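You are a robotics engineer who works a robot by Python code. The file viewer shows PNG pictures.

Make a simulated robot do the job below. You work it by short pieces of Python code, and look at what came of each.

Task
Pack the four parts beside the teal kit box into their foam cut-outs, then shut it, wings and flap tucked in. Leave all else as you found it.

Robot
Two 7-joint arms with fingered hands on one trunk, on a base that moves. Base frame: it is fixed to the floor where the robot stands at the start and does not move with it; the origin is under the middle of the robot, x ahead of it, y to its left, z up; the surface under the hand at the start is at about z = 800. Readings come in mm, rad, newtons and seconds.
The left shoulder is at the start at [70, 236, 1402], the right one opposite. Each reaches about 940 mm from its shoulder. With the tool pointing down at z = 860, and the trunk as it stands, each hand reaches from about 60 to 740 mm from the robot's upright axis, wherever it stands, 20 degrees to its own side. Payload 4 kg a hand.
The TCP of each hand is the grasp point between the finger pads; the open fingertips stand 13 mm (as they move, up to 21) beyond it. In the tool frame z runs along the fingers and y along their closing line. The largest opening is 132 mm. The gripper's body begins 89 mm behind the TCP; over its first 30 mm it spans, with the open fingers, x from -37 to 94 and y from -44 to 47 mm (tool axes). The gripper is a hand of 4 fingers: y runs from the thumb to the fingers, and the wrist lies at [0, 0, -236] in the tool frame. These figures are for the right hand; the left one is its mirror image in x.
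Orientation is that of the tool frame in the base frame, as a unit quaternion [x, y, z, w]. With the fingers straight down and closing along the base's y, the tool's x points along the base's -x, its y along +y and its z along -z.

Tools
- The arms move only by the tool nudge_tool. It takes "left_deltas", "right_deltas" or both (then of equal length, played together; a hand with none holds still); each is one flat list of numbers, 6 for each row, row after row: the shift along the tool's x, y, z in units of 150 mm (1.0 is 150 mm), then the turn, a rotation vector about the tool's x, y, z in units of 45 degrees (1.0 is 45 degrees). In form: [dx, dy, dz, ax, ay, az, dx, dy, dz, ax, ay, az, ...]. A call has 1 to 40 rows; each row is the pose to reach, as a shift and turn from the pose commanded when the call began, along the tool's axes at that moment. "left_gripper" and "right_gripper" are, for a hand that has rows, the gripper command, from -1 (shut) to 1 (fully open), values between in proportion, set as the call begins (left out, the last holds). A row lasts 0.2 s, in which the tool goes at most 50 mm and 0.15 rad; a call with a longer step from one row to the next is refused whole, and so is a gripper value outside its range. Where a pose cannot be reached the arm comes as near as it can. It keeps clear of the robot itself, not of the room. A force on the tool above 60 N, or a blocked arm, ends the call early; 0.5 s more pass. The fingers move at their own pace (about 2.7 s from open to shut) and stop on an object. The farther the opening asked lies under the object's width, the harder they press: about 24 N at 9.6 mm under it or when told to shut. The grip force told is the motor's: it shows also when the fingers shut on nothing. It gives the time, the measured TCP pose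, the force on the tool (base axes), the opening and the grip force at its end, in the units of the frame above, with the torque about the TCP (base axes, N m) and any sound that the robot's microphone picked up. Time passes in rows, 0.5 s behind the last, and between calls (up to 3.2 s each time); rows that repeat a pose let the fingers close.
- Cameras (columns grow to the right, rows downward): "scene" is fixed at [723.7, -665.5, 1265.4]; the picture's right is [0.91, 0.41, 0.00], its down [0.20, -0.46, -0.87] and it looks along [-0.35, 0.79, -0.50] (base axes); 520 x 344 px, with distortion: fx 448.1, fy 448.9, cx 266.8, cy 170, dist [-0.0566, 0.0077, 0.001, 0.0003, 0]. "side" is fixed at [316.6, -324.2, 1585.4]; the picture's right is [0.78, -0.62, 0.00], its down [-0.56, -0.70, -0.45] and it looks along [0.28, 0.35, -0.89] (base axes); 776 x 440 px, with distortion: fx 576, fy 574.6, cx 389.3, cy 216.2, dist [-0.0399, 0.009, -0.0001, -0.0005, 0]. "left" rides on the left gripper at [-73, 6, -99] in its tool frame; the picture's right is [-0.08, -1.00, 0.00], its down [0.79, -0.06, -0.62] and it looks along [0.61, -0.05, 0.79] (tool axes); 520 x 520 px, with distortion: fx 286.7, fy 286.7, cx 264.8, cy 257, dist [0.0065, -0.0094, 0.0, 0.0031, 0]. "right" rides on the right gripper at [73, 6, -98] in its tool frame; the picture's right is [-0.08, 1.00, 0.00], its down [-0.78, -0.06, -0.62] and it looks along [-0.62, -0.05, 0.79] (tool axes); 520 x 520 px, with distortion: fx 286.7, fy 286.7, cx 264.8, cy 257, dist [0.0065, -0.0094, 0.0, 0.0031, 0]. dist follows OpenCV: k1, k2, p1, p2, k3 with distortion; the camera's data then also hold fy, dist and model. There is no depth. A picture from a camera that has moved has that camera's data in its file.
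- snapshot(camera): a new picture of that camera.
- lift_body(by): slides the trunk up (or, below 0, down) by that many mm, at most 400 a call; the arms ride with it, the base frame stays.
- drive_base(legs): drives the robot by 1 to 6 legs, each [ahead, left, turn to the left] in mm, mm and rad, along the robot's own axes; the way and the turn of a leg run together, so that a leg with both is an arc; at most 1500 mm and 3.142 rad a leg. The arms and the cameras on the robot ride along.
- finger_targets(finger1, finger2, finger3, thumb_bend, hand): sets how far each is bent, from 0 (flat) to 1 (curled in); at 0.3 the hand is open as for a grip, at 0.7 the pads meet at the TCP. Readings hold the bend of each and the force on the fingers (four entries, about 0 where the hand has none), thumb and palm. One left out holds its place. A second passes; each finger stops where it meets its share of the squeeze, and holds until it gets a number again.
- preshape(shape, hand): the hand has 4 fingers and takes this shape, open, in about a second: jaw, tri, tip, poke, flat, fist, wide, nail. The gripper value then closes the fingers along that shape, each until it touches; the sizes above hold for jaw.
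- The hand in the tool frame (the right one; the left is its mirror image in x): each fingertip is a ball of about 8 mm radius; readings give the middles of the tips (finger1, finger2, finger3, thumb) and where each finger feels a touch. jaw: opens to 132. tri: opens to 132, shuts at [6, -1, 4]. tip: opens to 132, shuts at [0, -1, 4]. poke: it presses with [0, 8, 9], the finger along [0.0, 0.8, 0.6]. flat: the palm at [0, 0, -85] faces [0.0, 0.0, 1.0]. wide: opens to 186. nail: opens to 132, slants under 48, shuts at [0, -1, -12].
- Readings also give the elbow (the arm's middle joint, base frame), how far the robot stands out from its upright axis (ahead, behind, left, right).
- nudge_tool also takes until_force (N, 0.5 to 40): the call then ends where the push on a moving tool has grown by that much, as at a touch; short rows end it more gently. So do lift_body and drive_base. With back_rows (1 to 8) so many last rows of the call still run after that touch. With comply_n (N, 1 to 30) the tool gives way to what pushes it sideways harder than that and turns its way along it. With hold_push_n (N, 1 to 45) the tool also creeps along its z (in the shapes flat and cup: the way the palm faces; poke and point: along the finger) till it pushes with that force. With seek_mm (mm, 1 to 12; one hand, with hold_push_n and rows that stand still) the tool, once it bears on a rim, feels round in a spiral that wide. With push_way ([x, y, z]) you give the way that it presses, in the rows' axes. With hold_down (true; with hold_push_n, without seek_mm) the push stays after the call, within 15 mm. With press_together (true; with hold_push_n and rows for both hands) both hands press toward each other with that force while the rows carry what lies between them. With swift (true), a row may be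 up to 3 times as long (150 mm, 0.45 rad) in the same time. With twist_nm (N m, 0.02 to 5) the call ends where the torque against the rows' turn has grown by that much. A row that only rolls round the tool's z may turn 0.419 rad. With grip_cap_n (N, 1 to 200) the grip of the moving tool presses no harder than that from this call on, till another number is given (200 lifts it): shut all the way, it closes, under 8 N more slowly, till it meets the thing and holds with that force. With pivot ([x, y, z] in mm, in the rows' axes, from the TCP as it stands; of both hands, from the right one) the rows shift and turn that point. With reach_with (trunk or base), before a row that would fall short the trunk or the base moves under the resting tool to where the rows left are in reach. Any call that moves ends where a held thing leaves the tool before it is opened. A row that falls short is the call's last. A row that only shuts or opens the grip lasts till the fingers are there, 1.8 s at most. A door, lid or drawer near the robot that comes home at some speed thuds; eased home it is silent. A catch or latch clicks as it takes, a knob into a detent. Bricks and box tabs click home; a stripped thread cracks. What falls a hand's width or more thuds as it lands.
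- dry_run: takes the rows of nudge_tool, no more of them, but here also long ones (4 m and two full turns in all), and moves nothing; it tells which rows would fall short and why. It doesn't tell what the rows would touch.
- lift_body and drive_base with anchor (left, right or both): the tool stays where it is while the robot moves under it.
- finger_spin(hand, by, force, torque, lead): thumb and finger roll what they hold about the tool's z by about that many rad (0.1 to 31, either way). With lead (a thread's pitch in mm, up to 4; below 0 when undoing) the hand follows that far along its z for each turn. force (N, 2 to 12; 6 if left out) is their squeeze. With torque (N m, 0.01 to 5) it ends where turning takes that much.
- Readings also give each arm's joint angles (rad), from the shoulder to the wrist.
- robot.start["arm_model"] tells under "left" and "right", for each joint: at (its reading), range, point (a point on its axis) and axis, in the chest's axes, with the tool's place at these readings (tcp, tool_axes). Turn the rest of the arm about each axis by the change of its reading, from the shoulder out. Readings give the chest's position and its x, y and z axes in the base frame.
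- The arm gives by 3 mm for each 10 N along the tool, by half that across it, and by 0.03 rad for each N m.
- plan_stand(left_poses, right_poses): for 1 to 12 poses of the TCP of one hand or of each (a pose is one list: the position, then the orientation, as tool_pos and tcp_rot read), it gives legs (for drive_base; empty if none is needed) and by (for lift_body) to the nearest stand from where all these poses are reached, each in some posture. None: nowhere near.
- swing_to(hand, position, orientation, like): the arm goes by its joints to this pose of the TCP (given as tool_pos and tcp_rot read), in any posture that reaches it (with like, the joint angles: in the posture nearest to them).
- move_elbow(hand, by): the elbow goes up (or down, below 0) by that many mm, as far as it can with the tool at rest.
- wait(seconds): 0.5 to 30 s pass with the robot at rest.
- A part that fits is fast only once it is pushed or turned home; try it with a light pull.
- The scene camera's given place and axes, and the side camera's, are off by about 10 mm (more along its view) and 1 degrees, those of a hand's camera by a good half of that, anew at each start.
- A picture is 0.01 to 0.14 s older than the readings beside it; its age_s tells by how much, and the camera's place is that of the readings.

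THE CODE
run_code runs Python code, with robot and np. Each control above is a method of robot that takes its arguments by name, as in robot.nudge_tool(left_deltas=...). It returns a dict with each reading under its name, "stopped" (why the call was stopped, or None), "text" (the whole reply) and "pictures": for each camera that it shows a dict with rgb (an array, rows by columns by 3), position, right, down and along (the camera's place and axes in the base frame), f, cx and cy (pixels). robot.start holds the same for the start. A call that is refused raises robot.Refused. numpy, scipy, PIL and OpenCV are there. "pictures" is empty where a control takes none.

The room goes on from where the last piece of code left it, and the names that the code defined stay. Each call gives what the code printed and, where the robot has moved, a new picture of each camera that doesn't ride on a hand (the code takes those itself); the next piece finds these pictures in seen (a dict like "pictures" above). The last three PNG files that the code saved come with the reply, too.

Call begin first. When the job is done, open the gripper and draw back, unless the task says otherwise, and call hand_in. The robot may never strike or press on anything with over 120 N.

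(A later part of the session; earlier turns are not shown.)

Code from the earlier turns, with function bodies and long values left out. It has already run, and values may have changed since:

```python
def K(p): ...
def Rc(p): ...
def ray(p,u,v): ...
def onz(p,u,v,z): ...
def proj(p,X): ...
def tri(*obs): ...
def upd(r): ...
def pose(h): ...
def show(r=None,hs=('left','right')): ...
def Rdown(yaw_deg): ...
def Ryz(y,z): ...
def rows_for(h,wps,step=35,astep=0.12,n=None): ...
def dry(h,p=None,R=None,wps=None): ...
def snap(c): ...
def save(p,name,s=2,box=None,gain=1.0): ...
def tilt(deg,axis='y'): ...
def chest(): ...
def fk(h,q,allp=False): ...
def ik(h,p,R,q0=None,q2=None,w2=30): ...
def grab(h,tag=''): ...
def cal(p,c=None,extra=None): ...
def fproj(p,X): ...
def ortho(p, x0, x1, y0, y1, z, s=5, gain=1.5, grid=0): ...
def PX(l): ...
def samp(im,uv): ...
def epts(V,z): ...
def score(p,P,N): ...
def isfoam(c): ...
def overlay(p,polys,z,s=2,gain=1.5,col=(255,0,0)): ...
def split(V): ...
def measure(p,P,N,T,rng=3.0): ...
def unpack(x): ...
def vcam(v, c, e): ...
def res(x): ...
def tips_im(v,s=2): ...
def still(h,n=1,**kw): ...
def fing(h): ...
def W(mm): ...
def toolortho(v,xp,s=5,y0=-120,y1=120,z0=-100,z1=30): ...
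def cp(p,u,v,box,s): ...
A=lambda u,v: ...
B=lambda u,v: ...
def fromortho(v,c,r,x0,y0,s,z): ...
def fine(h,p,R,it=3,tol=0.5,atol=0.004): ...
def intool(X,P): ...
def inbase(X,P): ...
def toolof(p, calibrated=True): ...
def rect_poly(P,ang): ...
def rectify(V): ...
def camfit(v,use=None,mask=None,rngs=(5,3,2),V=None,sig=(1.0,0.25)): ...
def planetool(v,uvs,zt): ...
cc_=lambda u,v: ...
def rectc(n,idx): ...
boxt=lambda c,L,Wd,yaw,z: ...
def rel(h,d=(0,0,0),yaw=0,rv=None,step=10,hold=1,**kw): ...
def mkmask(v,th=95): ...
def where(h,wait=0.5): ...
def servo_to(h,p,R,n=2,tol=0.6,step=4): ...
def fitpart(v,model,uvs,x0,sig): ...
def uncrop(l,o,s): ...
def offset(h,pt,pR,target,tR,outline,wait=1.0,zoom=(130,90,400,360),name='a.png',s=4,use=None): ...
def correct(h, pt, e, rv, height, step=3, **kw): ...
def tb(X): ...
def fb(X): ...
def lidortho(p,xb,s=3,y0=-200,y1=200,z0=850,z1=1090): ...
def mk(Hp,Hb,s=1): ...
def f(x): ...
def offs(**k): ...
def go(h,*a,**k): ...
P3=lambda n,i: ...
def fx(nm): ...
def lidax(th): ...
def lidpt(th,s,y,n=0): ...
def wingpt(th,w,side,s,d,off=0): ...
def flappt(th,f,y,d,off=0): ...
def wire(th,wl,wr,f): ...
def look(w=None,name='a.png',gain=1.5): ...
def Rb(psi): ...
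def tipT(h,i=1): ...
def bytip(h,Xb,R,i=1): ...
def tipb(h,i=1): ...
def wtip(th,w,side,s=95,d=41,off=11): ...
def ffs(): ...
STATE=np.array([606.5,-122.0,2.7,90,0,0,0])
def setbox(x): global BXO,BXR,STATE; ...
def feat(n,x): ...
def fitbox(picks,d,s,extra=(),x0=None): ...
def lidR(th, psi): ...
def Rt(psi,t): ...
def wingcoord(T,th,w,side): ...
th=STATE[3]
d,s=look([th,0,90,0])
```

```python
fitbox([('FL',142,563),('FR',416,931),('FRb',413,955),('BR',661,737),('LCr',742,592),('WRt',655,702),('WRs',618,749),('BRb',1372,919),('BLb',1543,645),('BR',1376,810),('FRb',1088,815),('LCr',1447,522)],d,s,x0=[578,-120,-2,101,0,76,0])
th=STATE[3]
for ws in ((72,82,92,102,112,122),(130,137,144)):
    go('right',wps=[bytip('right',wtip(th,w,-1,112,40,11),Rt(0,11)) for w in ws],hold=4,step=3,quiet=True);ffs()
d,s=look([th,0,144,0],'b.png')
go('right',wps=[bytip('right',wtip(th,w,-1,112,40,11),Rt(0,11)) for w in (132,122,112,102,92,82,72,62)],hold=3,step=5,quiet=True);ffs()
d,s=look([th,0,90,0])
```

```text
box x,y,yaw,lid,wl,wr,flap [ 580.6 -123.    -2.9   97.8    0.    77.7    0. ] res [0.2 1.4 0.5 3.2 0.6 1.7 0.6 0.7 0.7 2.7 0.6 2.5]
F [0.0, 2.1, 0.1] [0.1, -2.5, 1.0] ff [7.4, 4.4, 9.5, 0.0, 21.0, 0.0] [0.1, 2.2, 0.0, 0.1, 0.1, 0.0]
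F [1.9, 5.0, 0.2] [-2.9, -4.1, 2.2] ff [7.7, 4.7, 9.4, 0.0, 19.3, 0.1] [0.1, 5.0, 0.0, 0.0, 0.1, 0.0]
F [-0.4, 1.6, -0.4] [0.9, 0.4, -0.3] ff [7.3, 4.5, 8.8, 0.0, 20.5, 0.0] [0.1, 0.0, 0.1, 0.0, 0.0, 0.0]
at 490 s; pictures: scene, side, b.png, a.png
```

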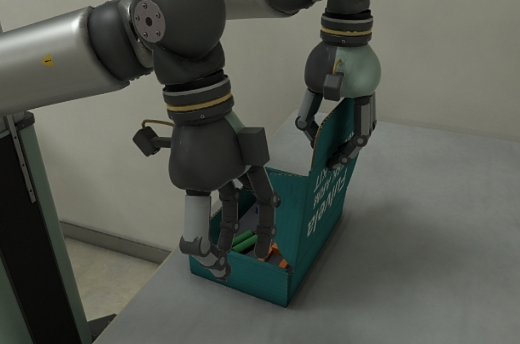

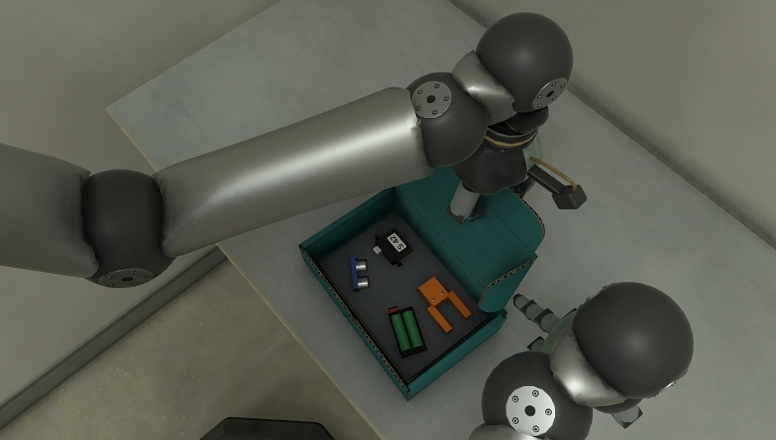

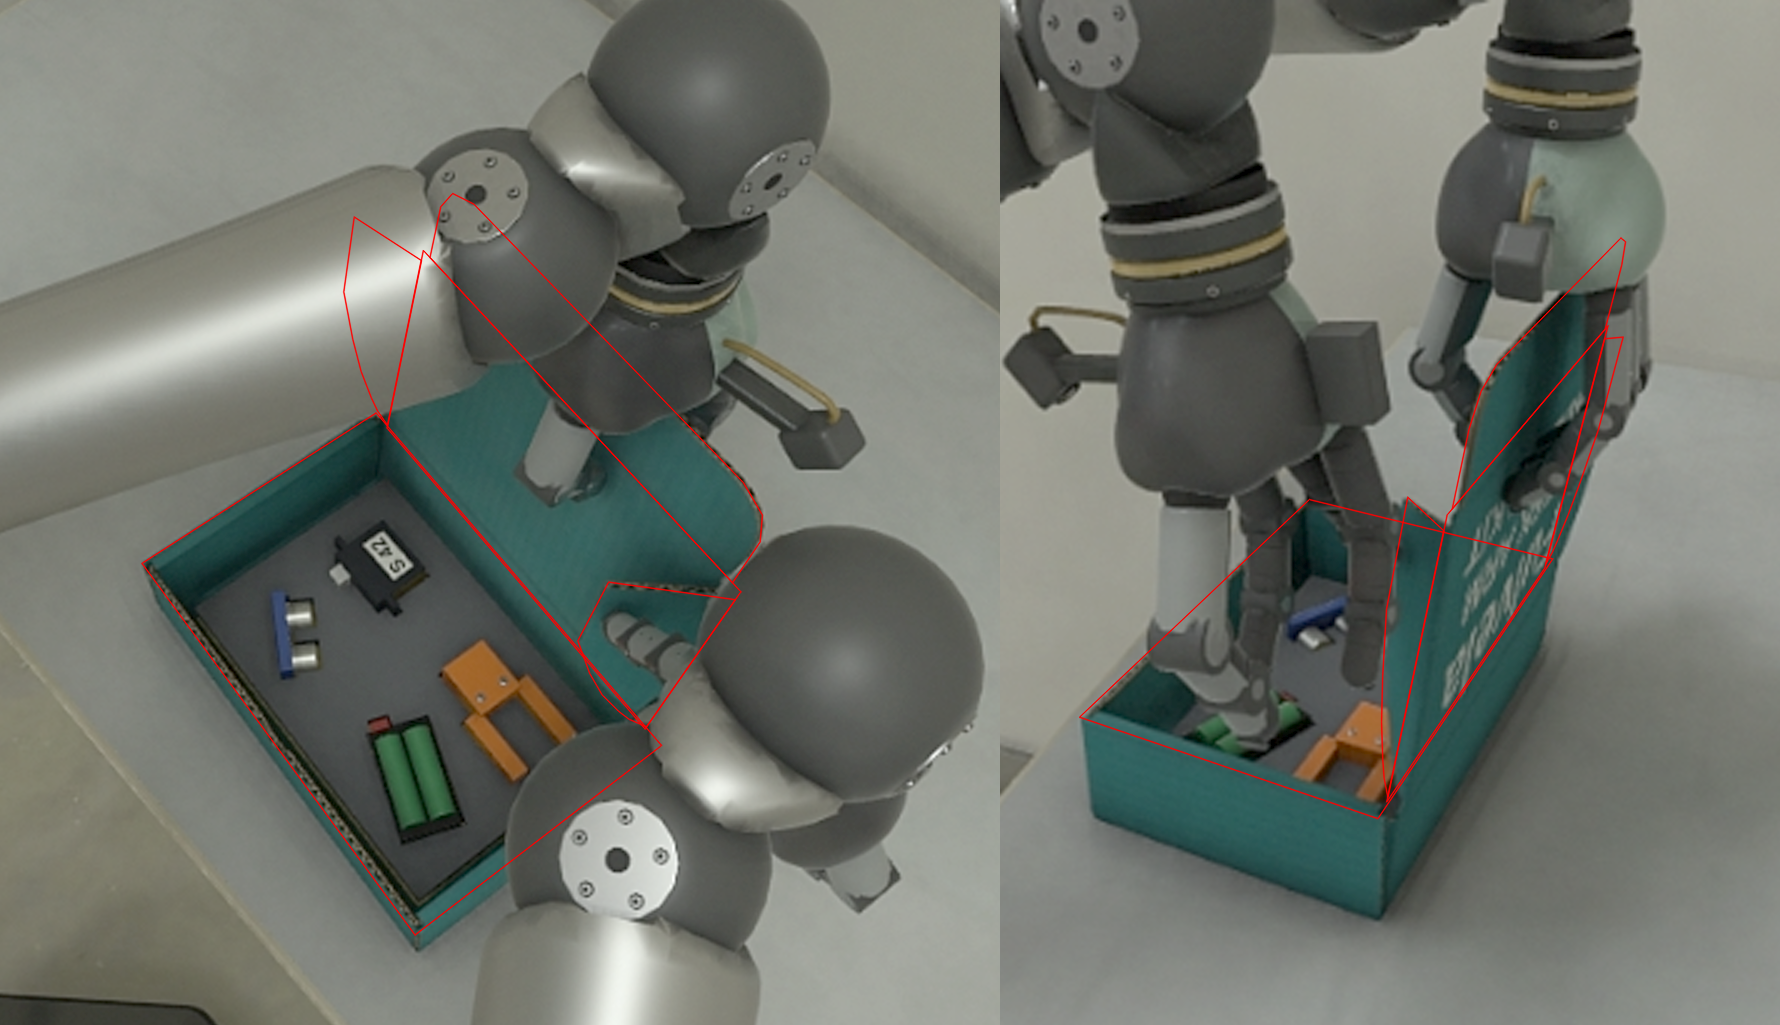

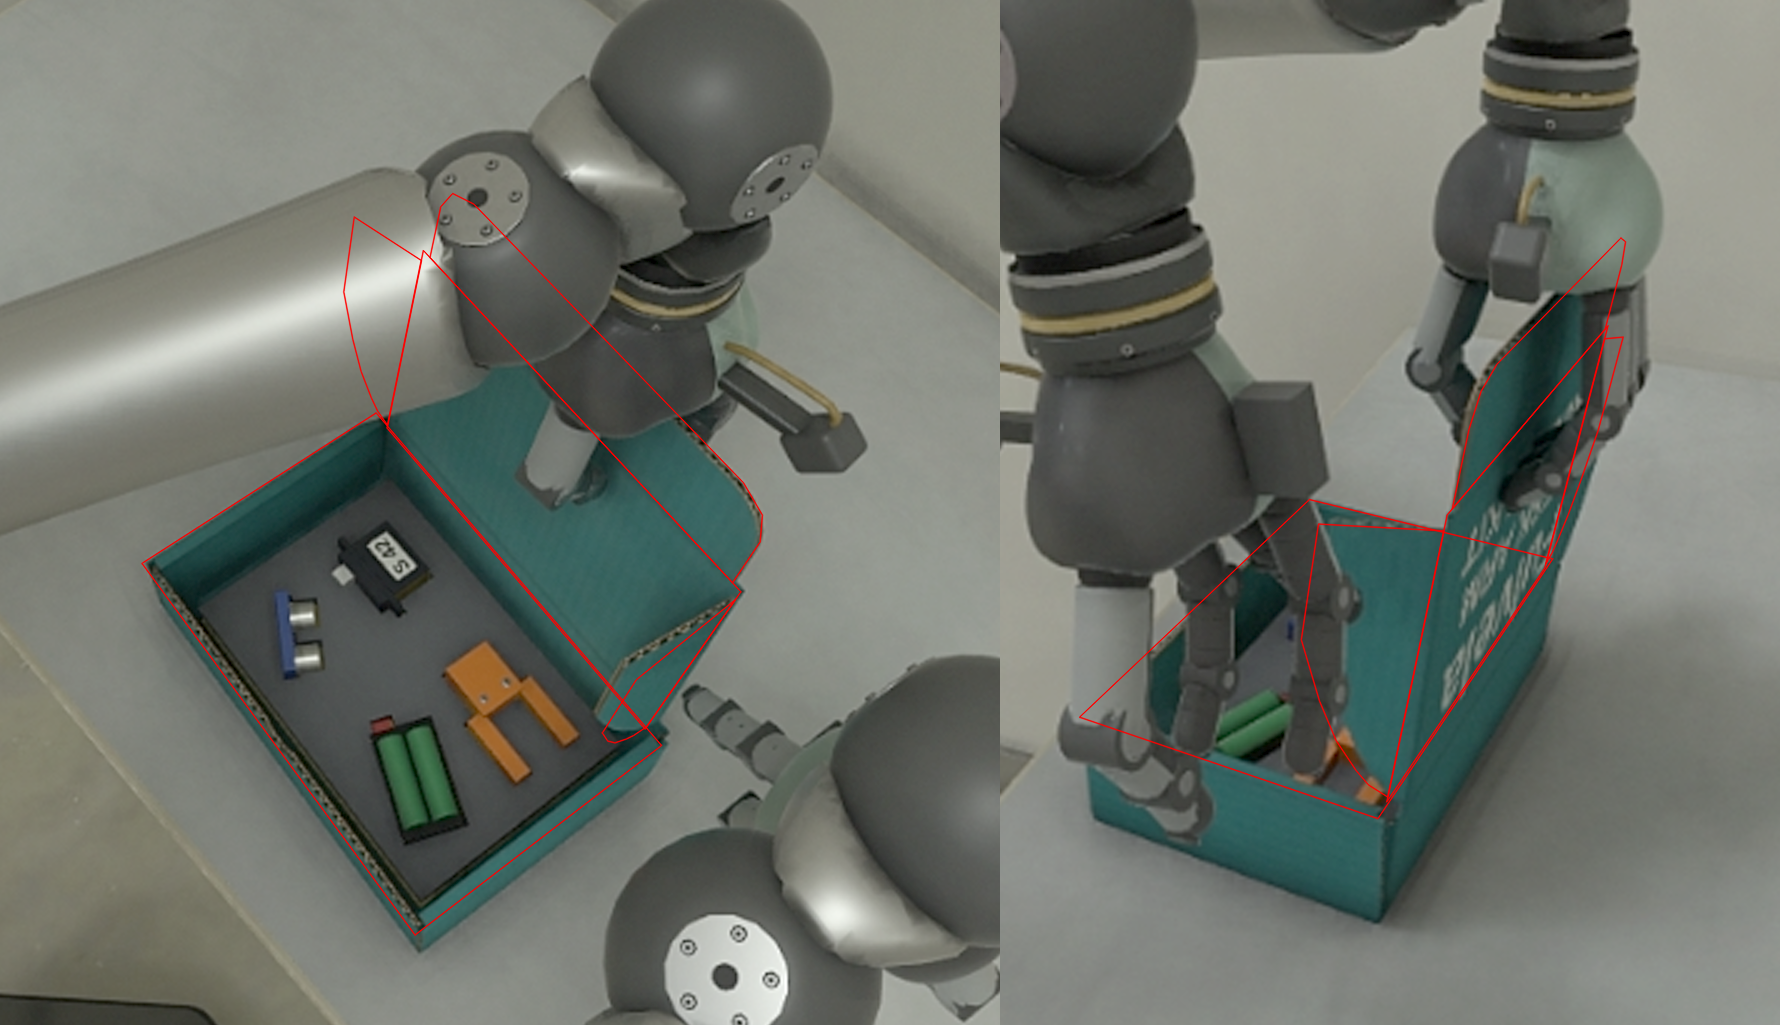

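```python
fitbox([('FL',147,563),('FR',426,928),('FRb',423,953),('BR',669,737),('LCr',742,592),('WRt',624,659),('WRs',597,712),('BRb',1380,922),('BLb',1546,646),('FRb',1094,818)],d,s,x0=[580,-120,-2,97,0,100,0])
go('right',*bytip('right',[-70,-215,965],Rt(0,11)))
upd(robot.wait(seconds=10))
d,s=look(STATE[3:])
```

```text
box x,y,yaw,lid,wl,wr,flap [ 584.3 -123.2   -2.2   96.3    0.   101.4    0. ] res [0.1 1.3 0.4 0.9 1.1 0.3 1.1 1.5 0.7 0.8]
t 491.3 stopped None
  right [503.7, -432.3, 958.4] y [0.04  0.999 0.002] z [ 0.187 -0.006 -0.982] F [0.4, 0.7, -0.5] w 31.9 g 0.0 q [-0.08, 0.201, -0.243, 2.014, 0.681, -1.74, -1.869]
at 501 s; pictures: scene, side, a.png
```

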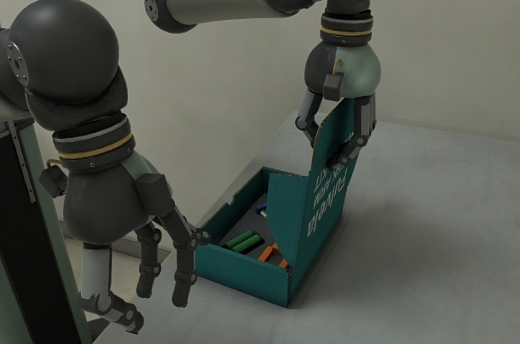

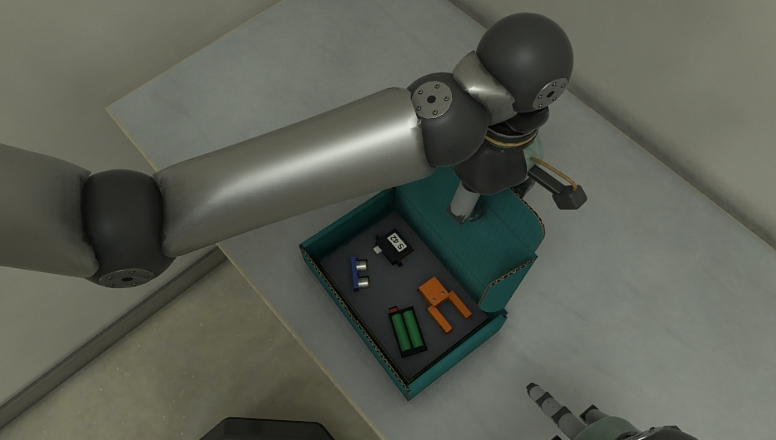

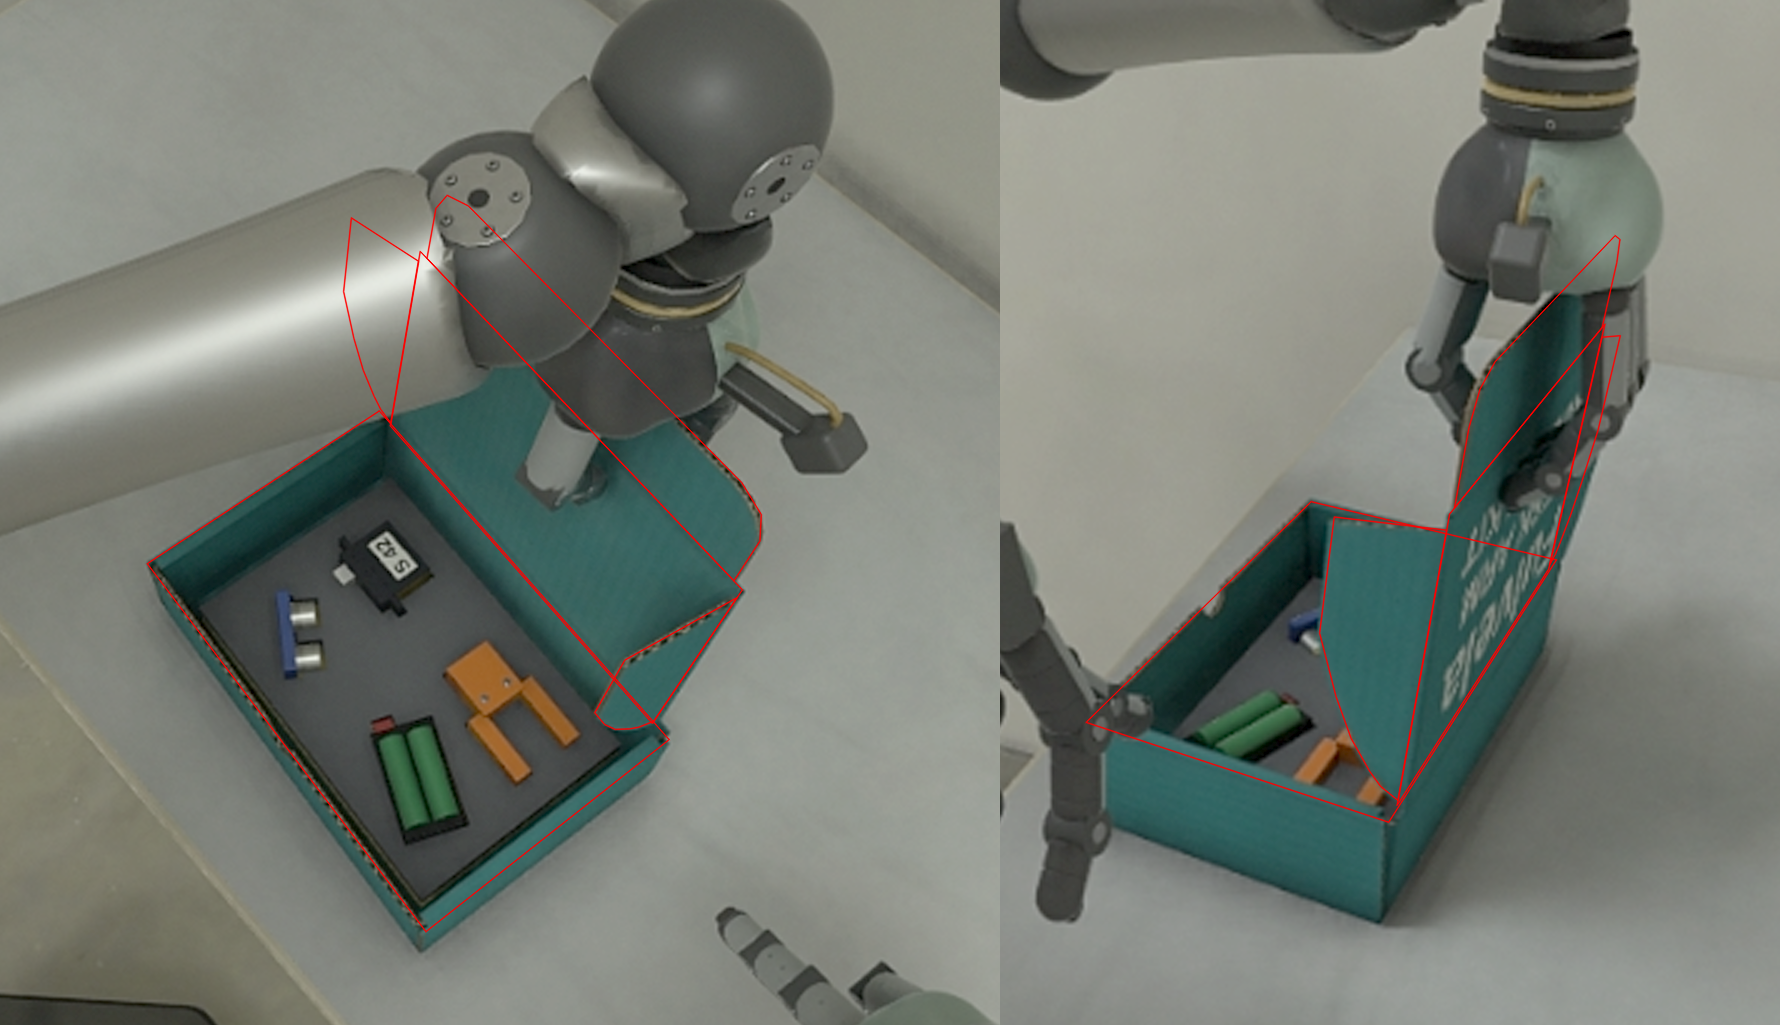

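```python
th=STATE[3]
R9=Rt(-90,10)
w_=[bytip('right',[-95,-170,960],Rt(-45,10)),bytip('right',[-95,-100,960],R9),bytip('right',wingpt(th,101,-1,92,75,-16),R9),bytip('right',wingpt(th,101,-1,92,40,-16),R9)]
dry('right',wps=w_)
go('right',wps=w_[:3]);go('right',*w_[3],step=8)
go('right',wps=[bytip('right',wingpt(th,w,-1,92,40,-11.5),R9) for w in (98,92,86,80,74)],step=3,hold=4);ffs()
d,s=look([th,0,74,0],'b.png')
go('right',wps=[bytip('right',wingpt(th,w,-1,92,40,-11.5),R9) for w in (82,90,98,106,112)],step=4,hold=2,quiet=True)
go('right',*bytip('right',[-95,-85,960],R9),step=12,quiet=True)
go('right',*bytip('right',[-110,-230,960],Rt(-60,10)),quiet=True)
d,s=look([th,0,92,0])
```

```text
every row is in reach
right fingertips at the last pose, as now bent (base frame): [[478.0, -184.0, 936.0], [554.0, -210.0, 960.0], [475.0, -230.0, 935.0], [436.0, -206.0, 930.0]]
t 504.8 stopped None
  right [428.7, -198.9, 940.7] y [ 0.984 -0.034  0.172] z [ 0.172 -0.011 -0.985] F [-0.4, -0.8, -0.9] w 31.9 g 0.1 q [0.291, 0.25, -1.213, 1.883, 0.949, -1.805, 0.358]
t 506.2 stopped None
  right [461.8, -207.7, 938.6] y [ 0.985 -0.041  0.17 ] z [ 0.17  -0.002 -0.985] F [0.1, 0.8, 0.2] w 31.9 g 0.1 q [0.262, 0.204, -1.082, 1.817, 0.969, -1.773, 0.211]
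t 509.2 stopped None
  right [455.7, -231.6, 937.4] y [ 0.984 -0.037  0.173] z [ 0.173 -0.013 -0.985] F [1.0, 1.3, -0.9] w 31.9 g 0.4 q [0.236, 0.262, -1.072, 1.873, 0.97, -1.773, 0.202]
F [-0.8, -0.1, 0.0] [1.0, 1.3, -0.9] ff [7.7, 4.3, 8.5, 0.0, 20.5, 0.1] [0.1, 0.7, 0.1, 0.0, 0.0, 0.0]
at 515 s; pictures: scene, side, b.png, a.png
```

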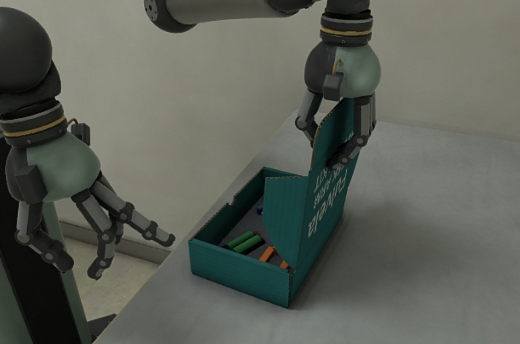

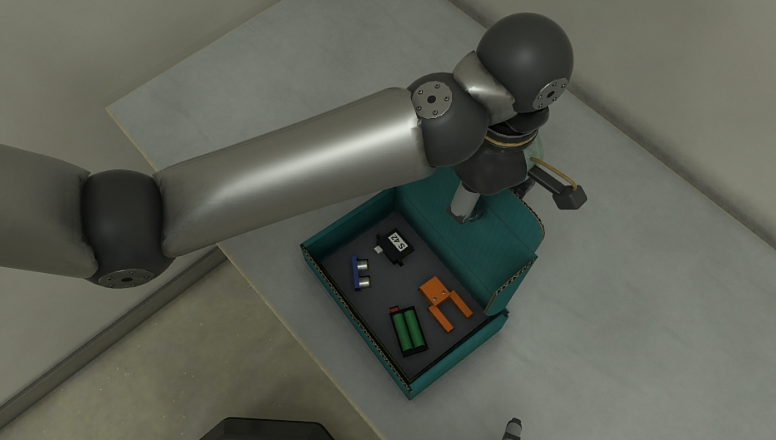

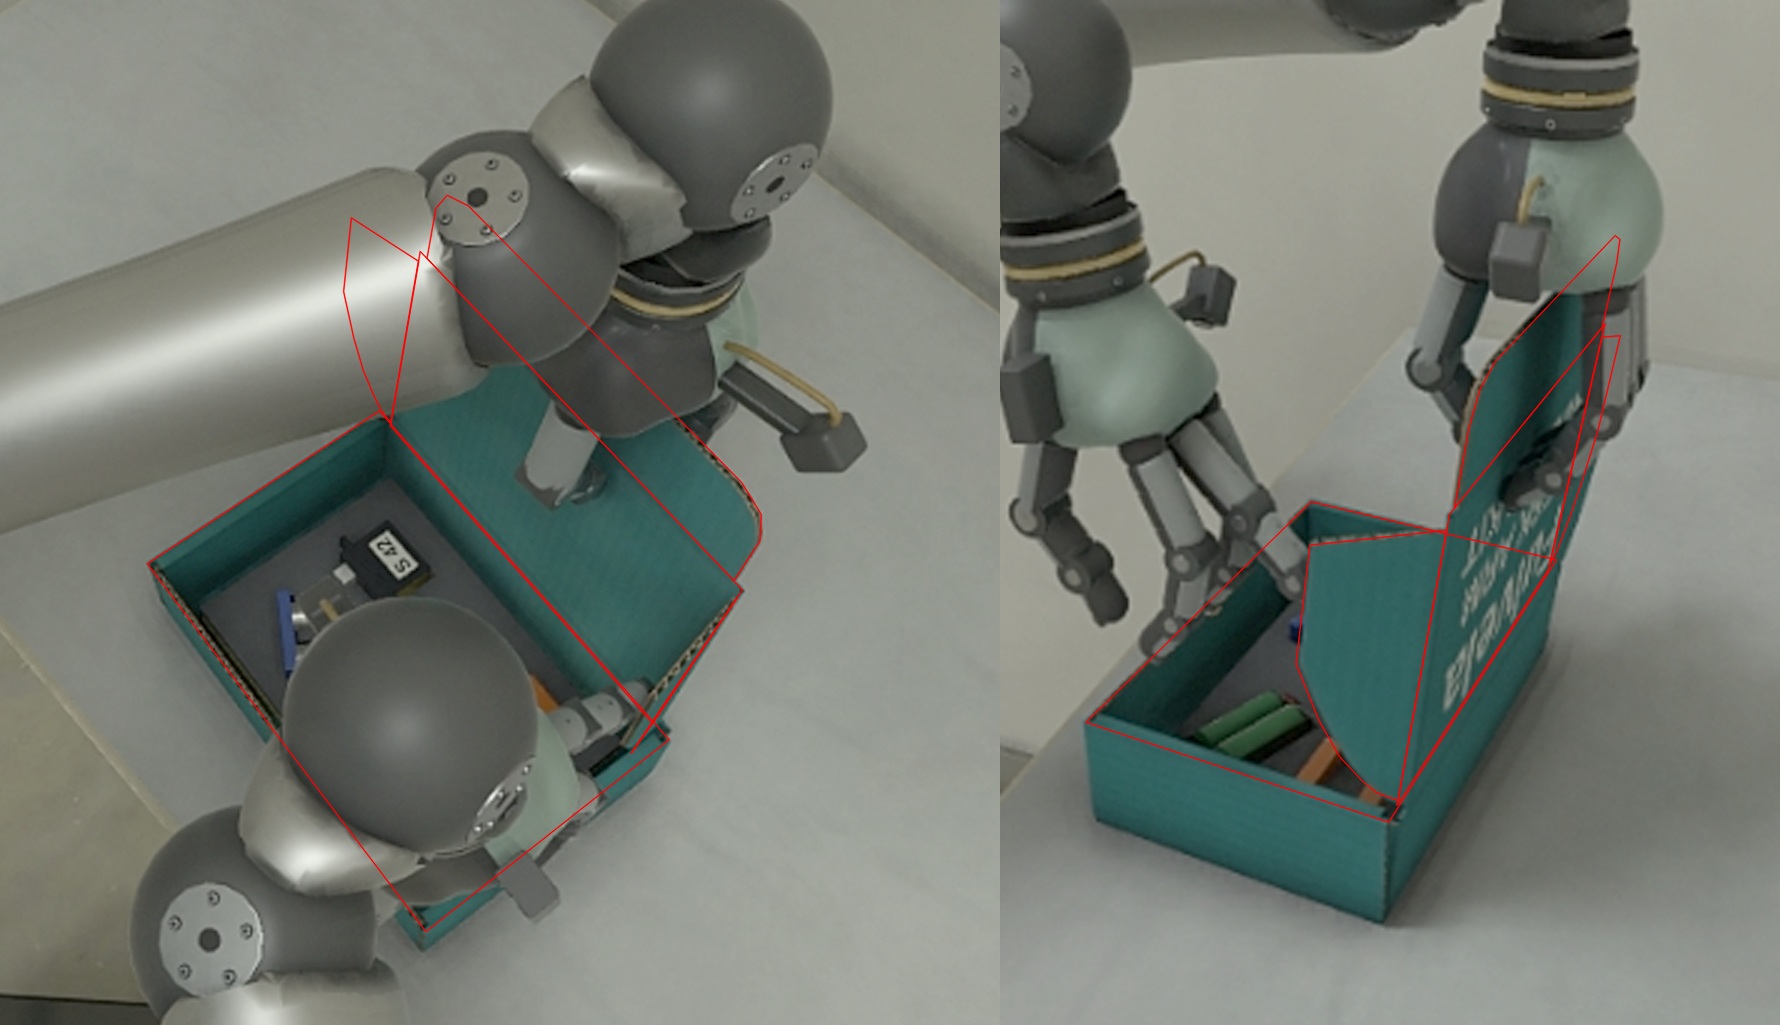

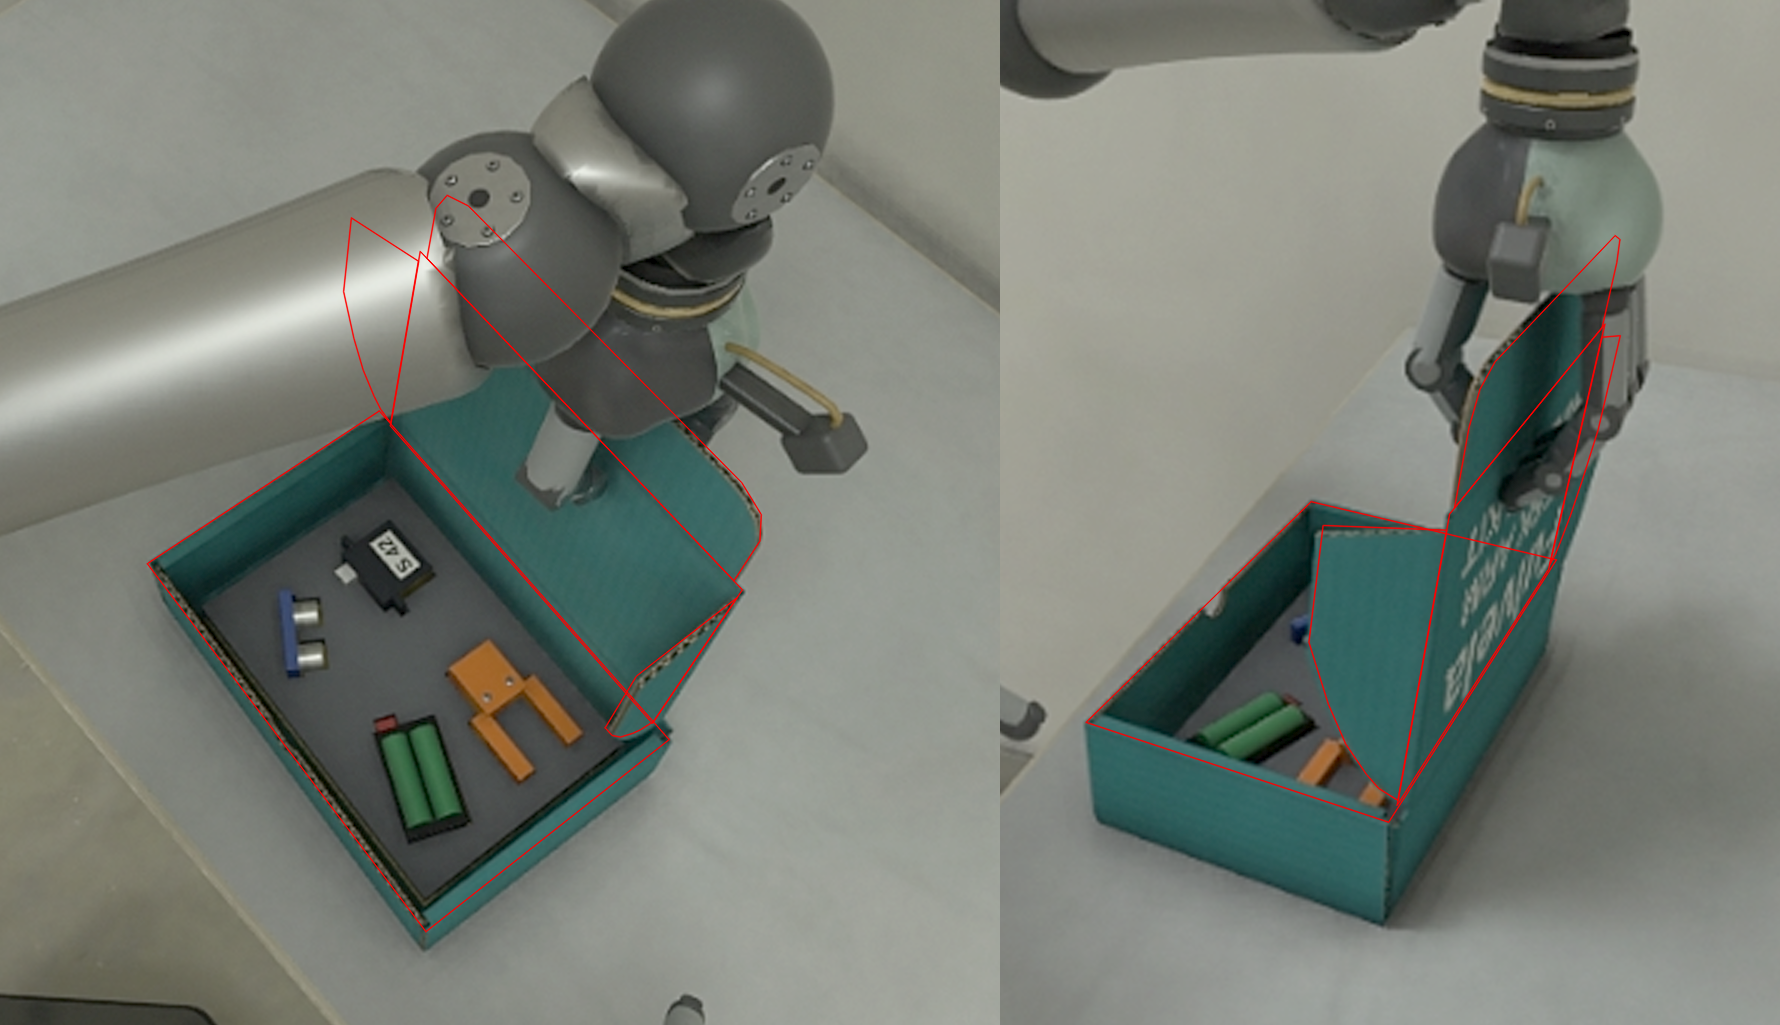

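```python
import inspect
show()
print(STATE)
d,s=look([96.3,0,89,0],'st1')
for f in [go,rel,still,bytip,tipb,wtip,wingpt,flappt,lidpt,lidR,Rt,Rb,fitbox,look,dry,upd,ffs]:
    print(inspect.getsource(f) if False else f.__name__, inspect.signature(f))
```

```text
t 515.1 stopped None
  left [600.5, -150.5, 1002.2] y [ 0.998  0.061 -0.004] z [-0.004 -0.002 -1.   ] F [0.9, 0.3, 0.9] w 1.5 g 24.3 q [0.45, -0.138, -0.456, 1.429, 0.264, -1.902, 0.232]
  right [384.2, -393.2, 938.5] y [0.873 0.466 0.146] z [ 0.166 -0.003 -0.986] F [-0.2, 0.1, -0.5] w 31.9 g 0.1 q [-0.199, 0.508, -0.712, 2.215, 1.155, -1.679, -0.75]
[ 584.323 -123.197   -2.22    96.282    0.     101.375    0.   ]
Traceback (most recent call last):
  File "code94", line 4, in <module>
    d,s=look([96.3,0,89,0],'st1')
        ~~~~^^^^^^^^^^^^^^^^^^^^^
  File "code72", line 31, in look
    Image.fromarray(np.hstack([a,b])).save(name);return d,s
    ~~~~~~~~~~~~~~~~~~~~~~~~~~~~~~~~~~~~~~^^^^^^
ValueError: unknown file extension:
at 515 s; pictures: none, as the robot has not moved
```

```python
d,s=look([96.3,0,89,0],'st1.png')
```

```text
at 515 s; pictures: st1.png
```

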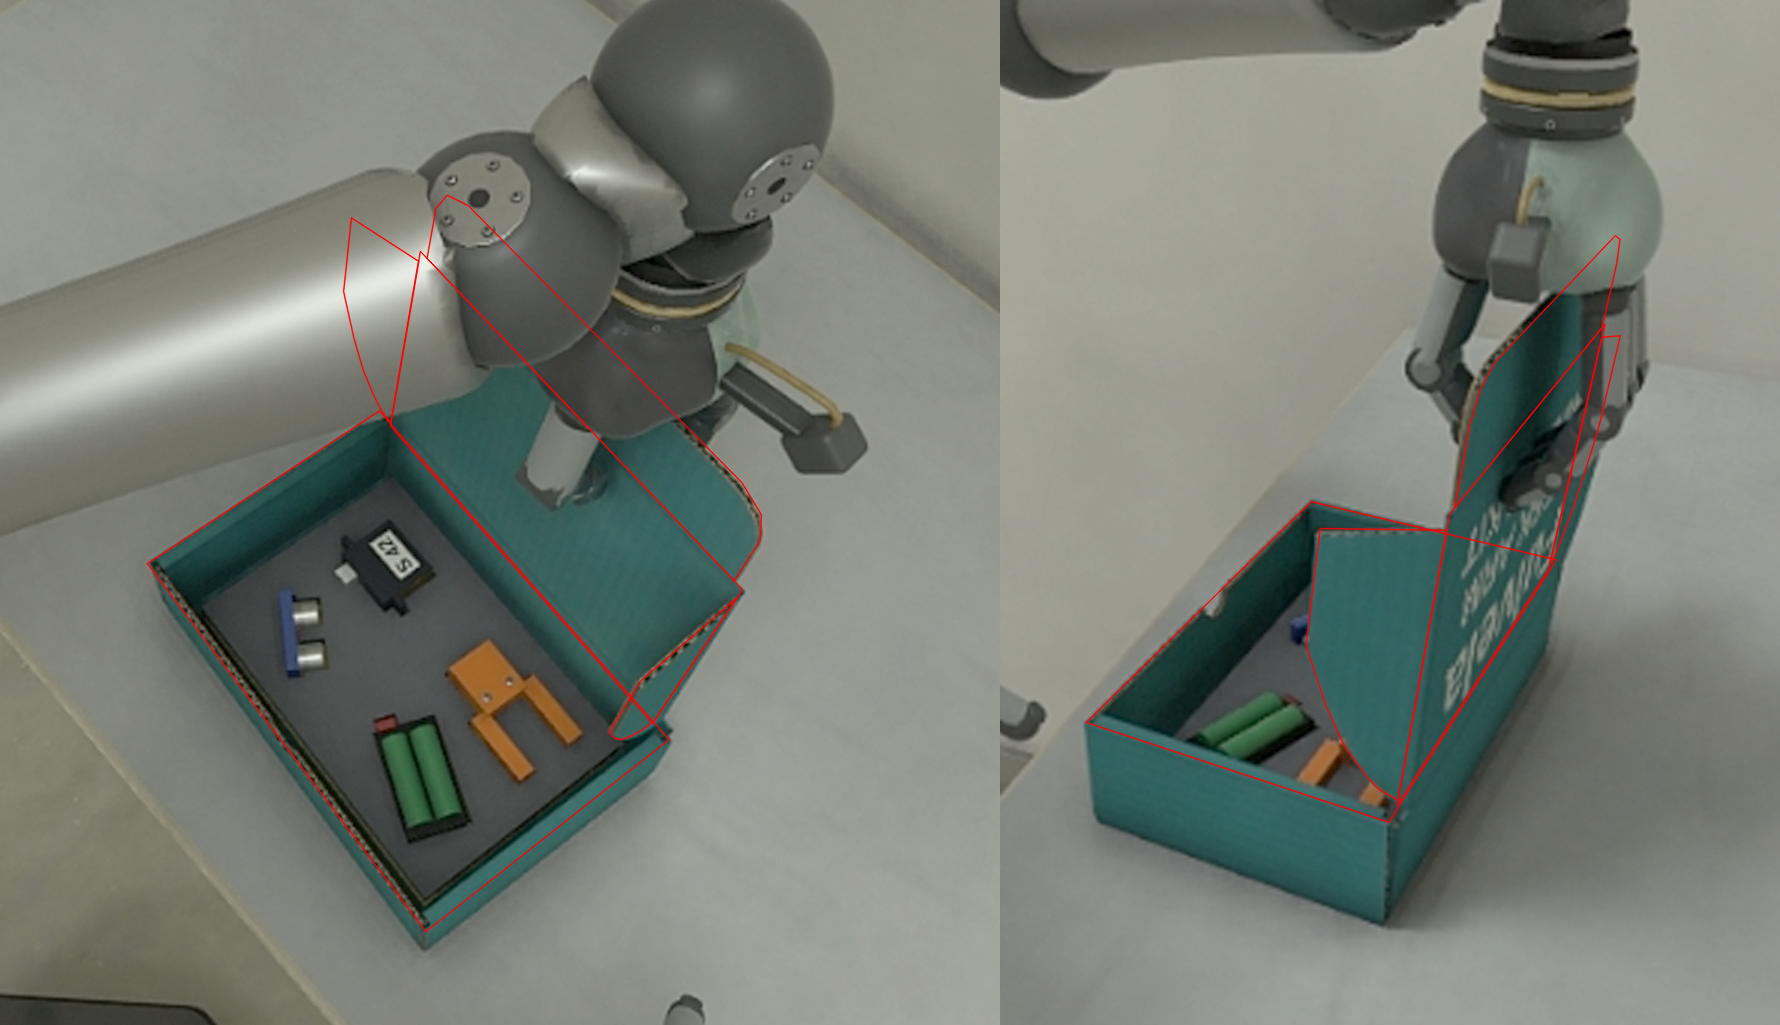

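```python
still('left',1,grip=W(30));still('left',3,grip=W(60));ffs()
d,s=look([92,0,89,0],'a.png')
th=92.5
go('left',wps=[(fb(lidpt(th,140,-20)),Rb(270))],step=5)
go('left',wps=[(fb(lidpt(th,140,100)),Rb(270)),(fb(lidpt(th,140,235)),Rb(270))],step=15);ffs()
go('left',fb([-110,235,990]),Rb(240))
d,s=look([92,0,89,0],'b.png')
r=robot.wait(seconds=0.5);upd(r);print(r['text'])
```

```text
F [-0.3, -0.2, 0.0] [-0.7, 0.4, 1.2] ff [0.0, 0.0, 0.0, 0.0, 0.2, 0.0] [0.0, 0.0, 0.0, 0.1, 0.0, 0.1]
t 519.1 stopped None
  left [588.9, -141.6, 1004.1] y [ 0.999 -0.04  -0.001] z [-0.001  0.004 -1.   ] F [-0.2, -0.4, -0.8] w 59.5 g 0.1 q [0.414, -0.117, -0.452, 1.494, 0.222, -1.923, 0.164]
t 523.4 stopped None
  left [598.1, 110.9, 1005.2] y [ 0.999 -0.04  -0.001] z [-0.001  0.004 -1.   ] F [0.3, 0.3, 0.3] w 59.5 g 0.1 q [0.375, 0.066, 0.045, 1.566, 0.117, -1.943, -0.26]
F [0.3, 0.3, 0.3] [0.0, -0.2, -0.1] ff [0.0, 0.0, 0.0, 0.0, 0.0, 0.0] [0.1, 0.0, 0.0, 0.0, 0.0, 0.1]
t 525.0 stopped None
  left [483.6, 114.1, 988.5] y [ 0.847 -0.531  0.007] z [ 0.006 -0.003 -1.   ] F [-0.6, 0.1, 0.4] w 59.4 g 0.0 q [0.054, -0.009, 0.18, 1.941, -0.031, -1.983, -0.756]
clock: 525.5
left_tool_pos: [483.1, 114.5, 988.8]
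left_tcp_rot: [0.874, 0.485, 0.002, 0.003]
left_force: [0.2, 0.2, 0.2]
left_mean force: [0.22, -0.02, 0.24]
left_ft_torque: [-0.03, 0.01, 0.01]
left_width: 59.4
left_grip_force: 0.1
left_shape: jaw
left_bend: [0.52, 0.52, 0.52, 0.52]
left_finger forces: [0.0, 0.1, 0.1, 0.0, 0.1, 0.0]
left_fingertips: [[-23.1, 37.8, 5.2], [-0.3, 39.2, 4.2], [22.8, 38.0, 4.9], [-0.1, -39.4, 3.7]]
left_joint angles: [0.054, -0.009, 0.182, 1.941, -0.03, -1.984, -0.756]
left_elbow: [148.9, 37.8, 1105.2]
right_tool_pos: [384.0, -393.0, 938.1]
right_tcp_rot: [0.515, 0.853, 0.041, 0.074]
right_force: [-0.2, 0.1, 0.1]
right_mean force: [0.1, 0.07, 0.1]
right_ft_torque: [0.0, -0.01, -0.01]
right_width: 31.9
right_grip_force: 0.0
right_shape: fingers
right_bend: [0.66, 0.07, 0.66, 0.59]
right_finger forces: [0.0, 0.0, 0.1, 0.1, 0.0, 0.1]
right_fingertips: [[23.2, 14.3, 4.7], [0.1, 94.5, -6.1], [-23.0, 14.4, 4.8], [0.3, -25.9, 3.4]]
right_joint angles: [-0.192, 0.511, -0.717, 2.215, 1.152, -1.682, -0.74]
right_elbow: [91.7, -590.6, 1139.4]
trunk travel left (down, up): [-931.0, 9.0]
robot x, y, heading: [37.9, -205.7, 0.048]
stands out: [533.0, 288.0, 350.0, 468.0]
chest position: [41.9, -204.1, 1450.2]
chest axes: [[0.9989, 0.0474, -0.0017], [-0.0474, 0.9989, 0.0002], [0.0017, -0.0001, 1.0]]
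stops so far: 1
at 526 s; pictures: scene, side, a.png, b.png
```

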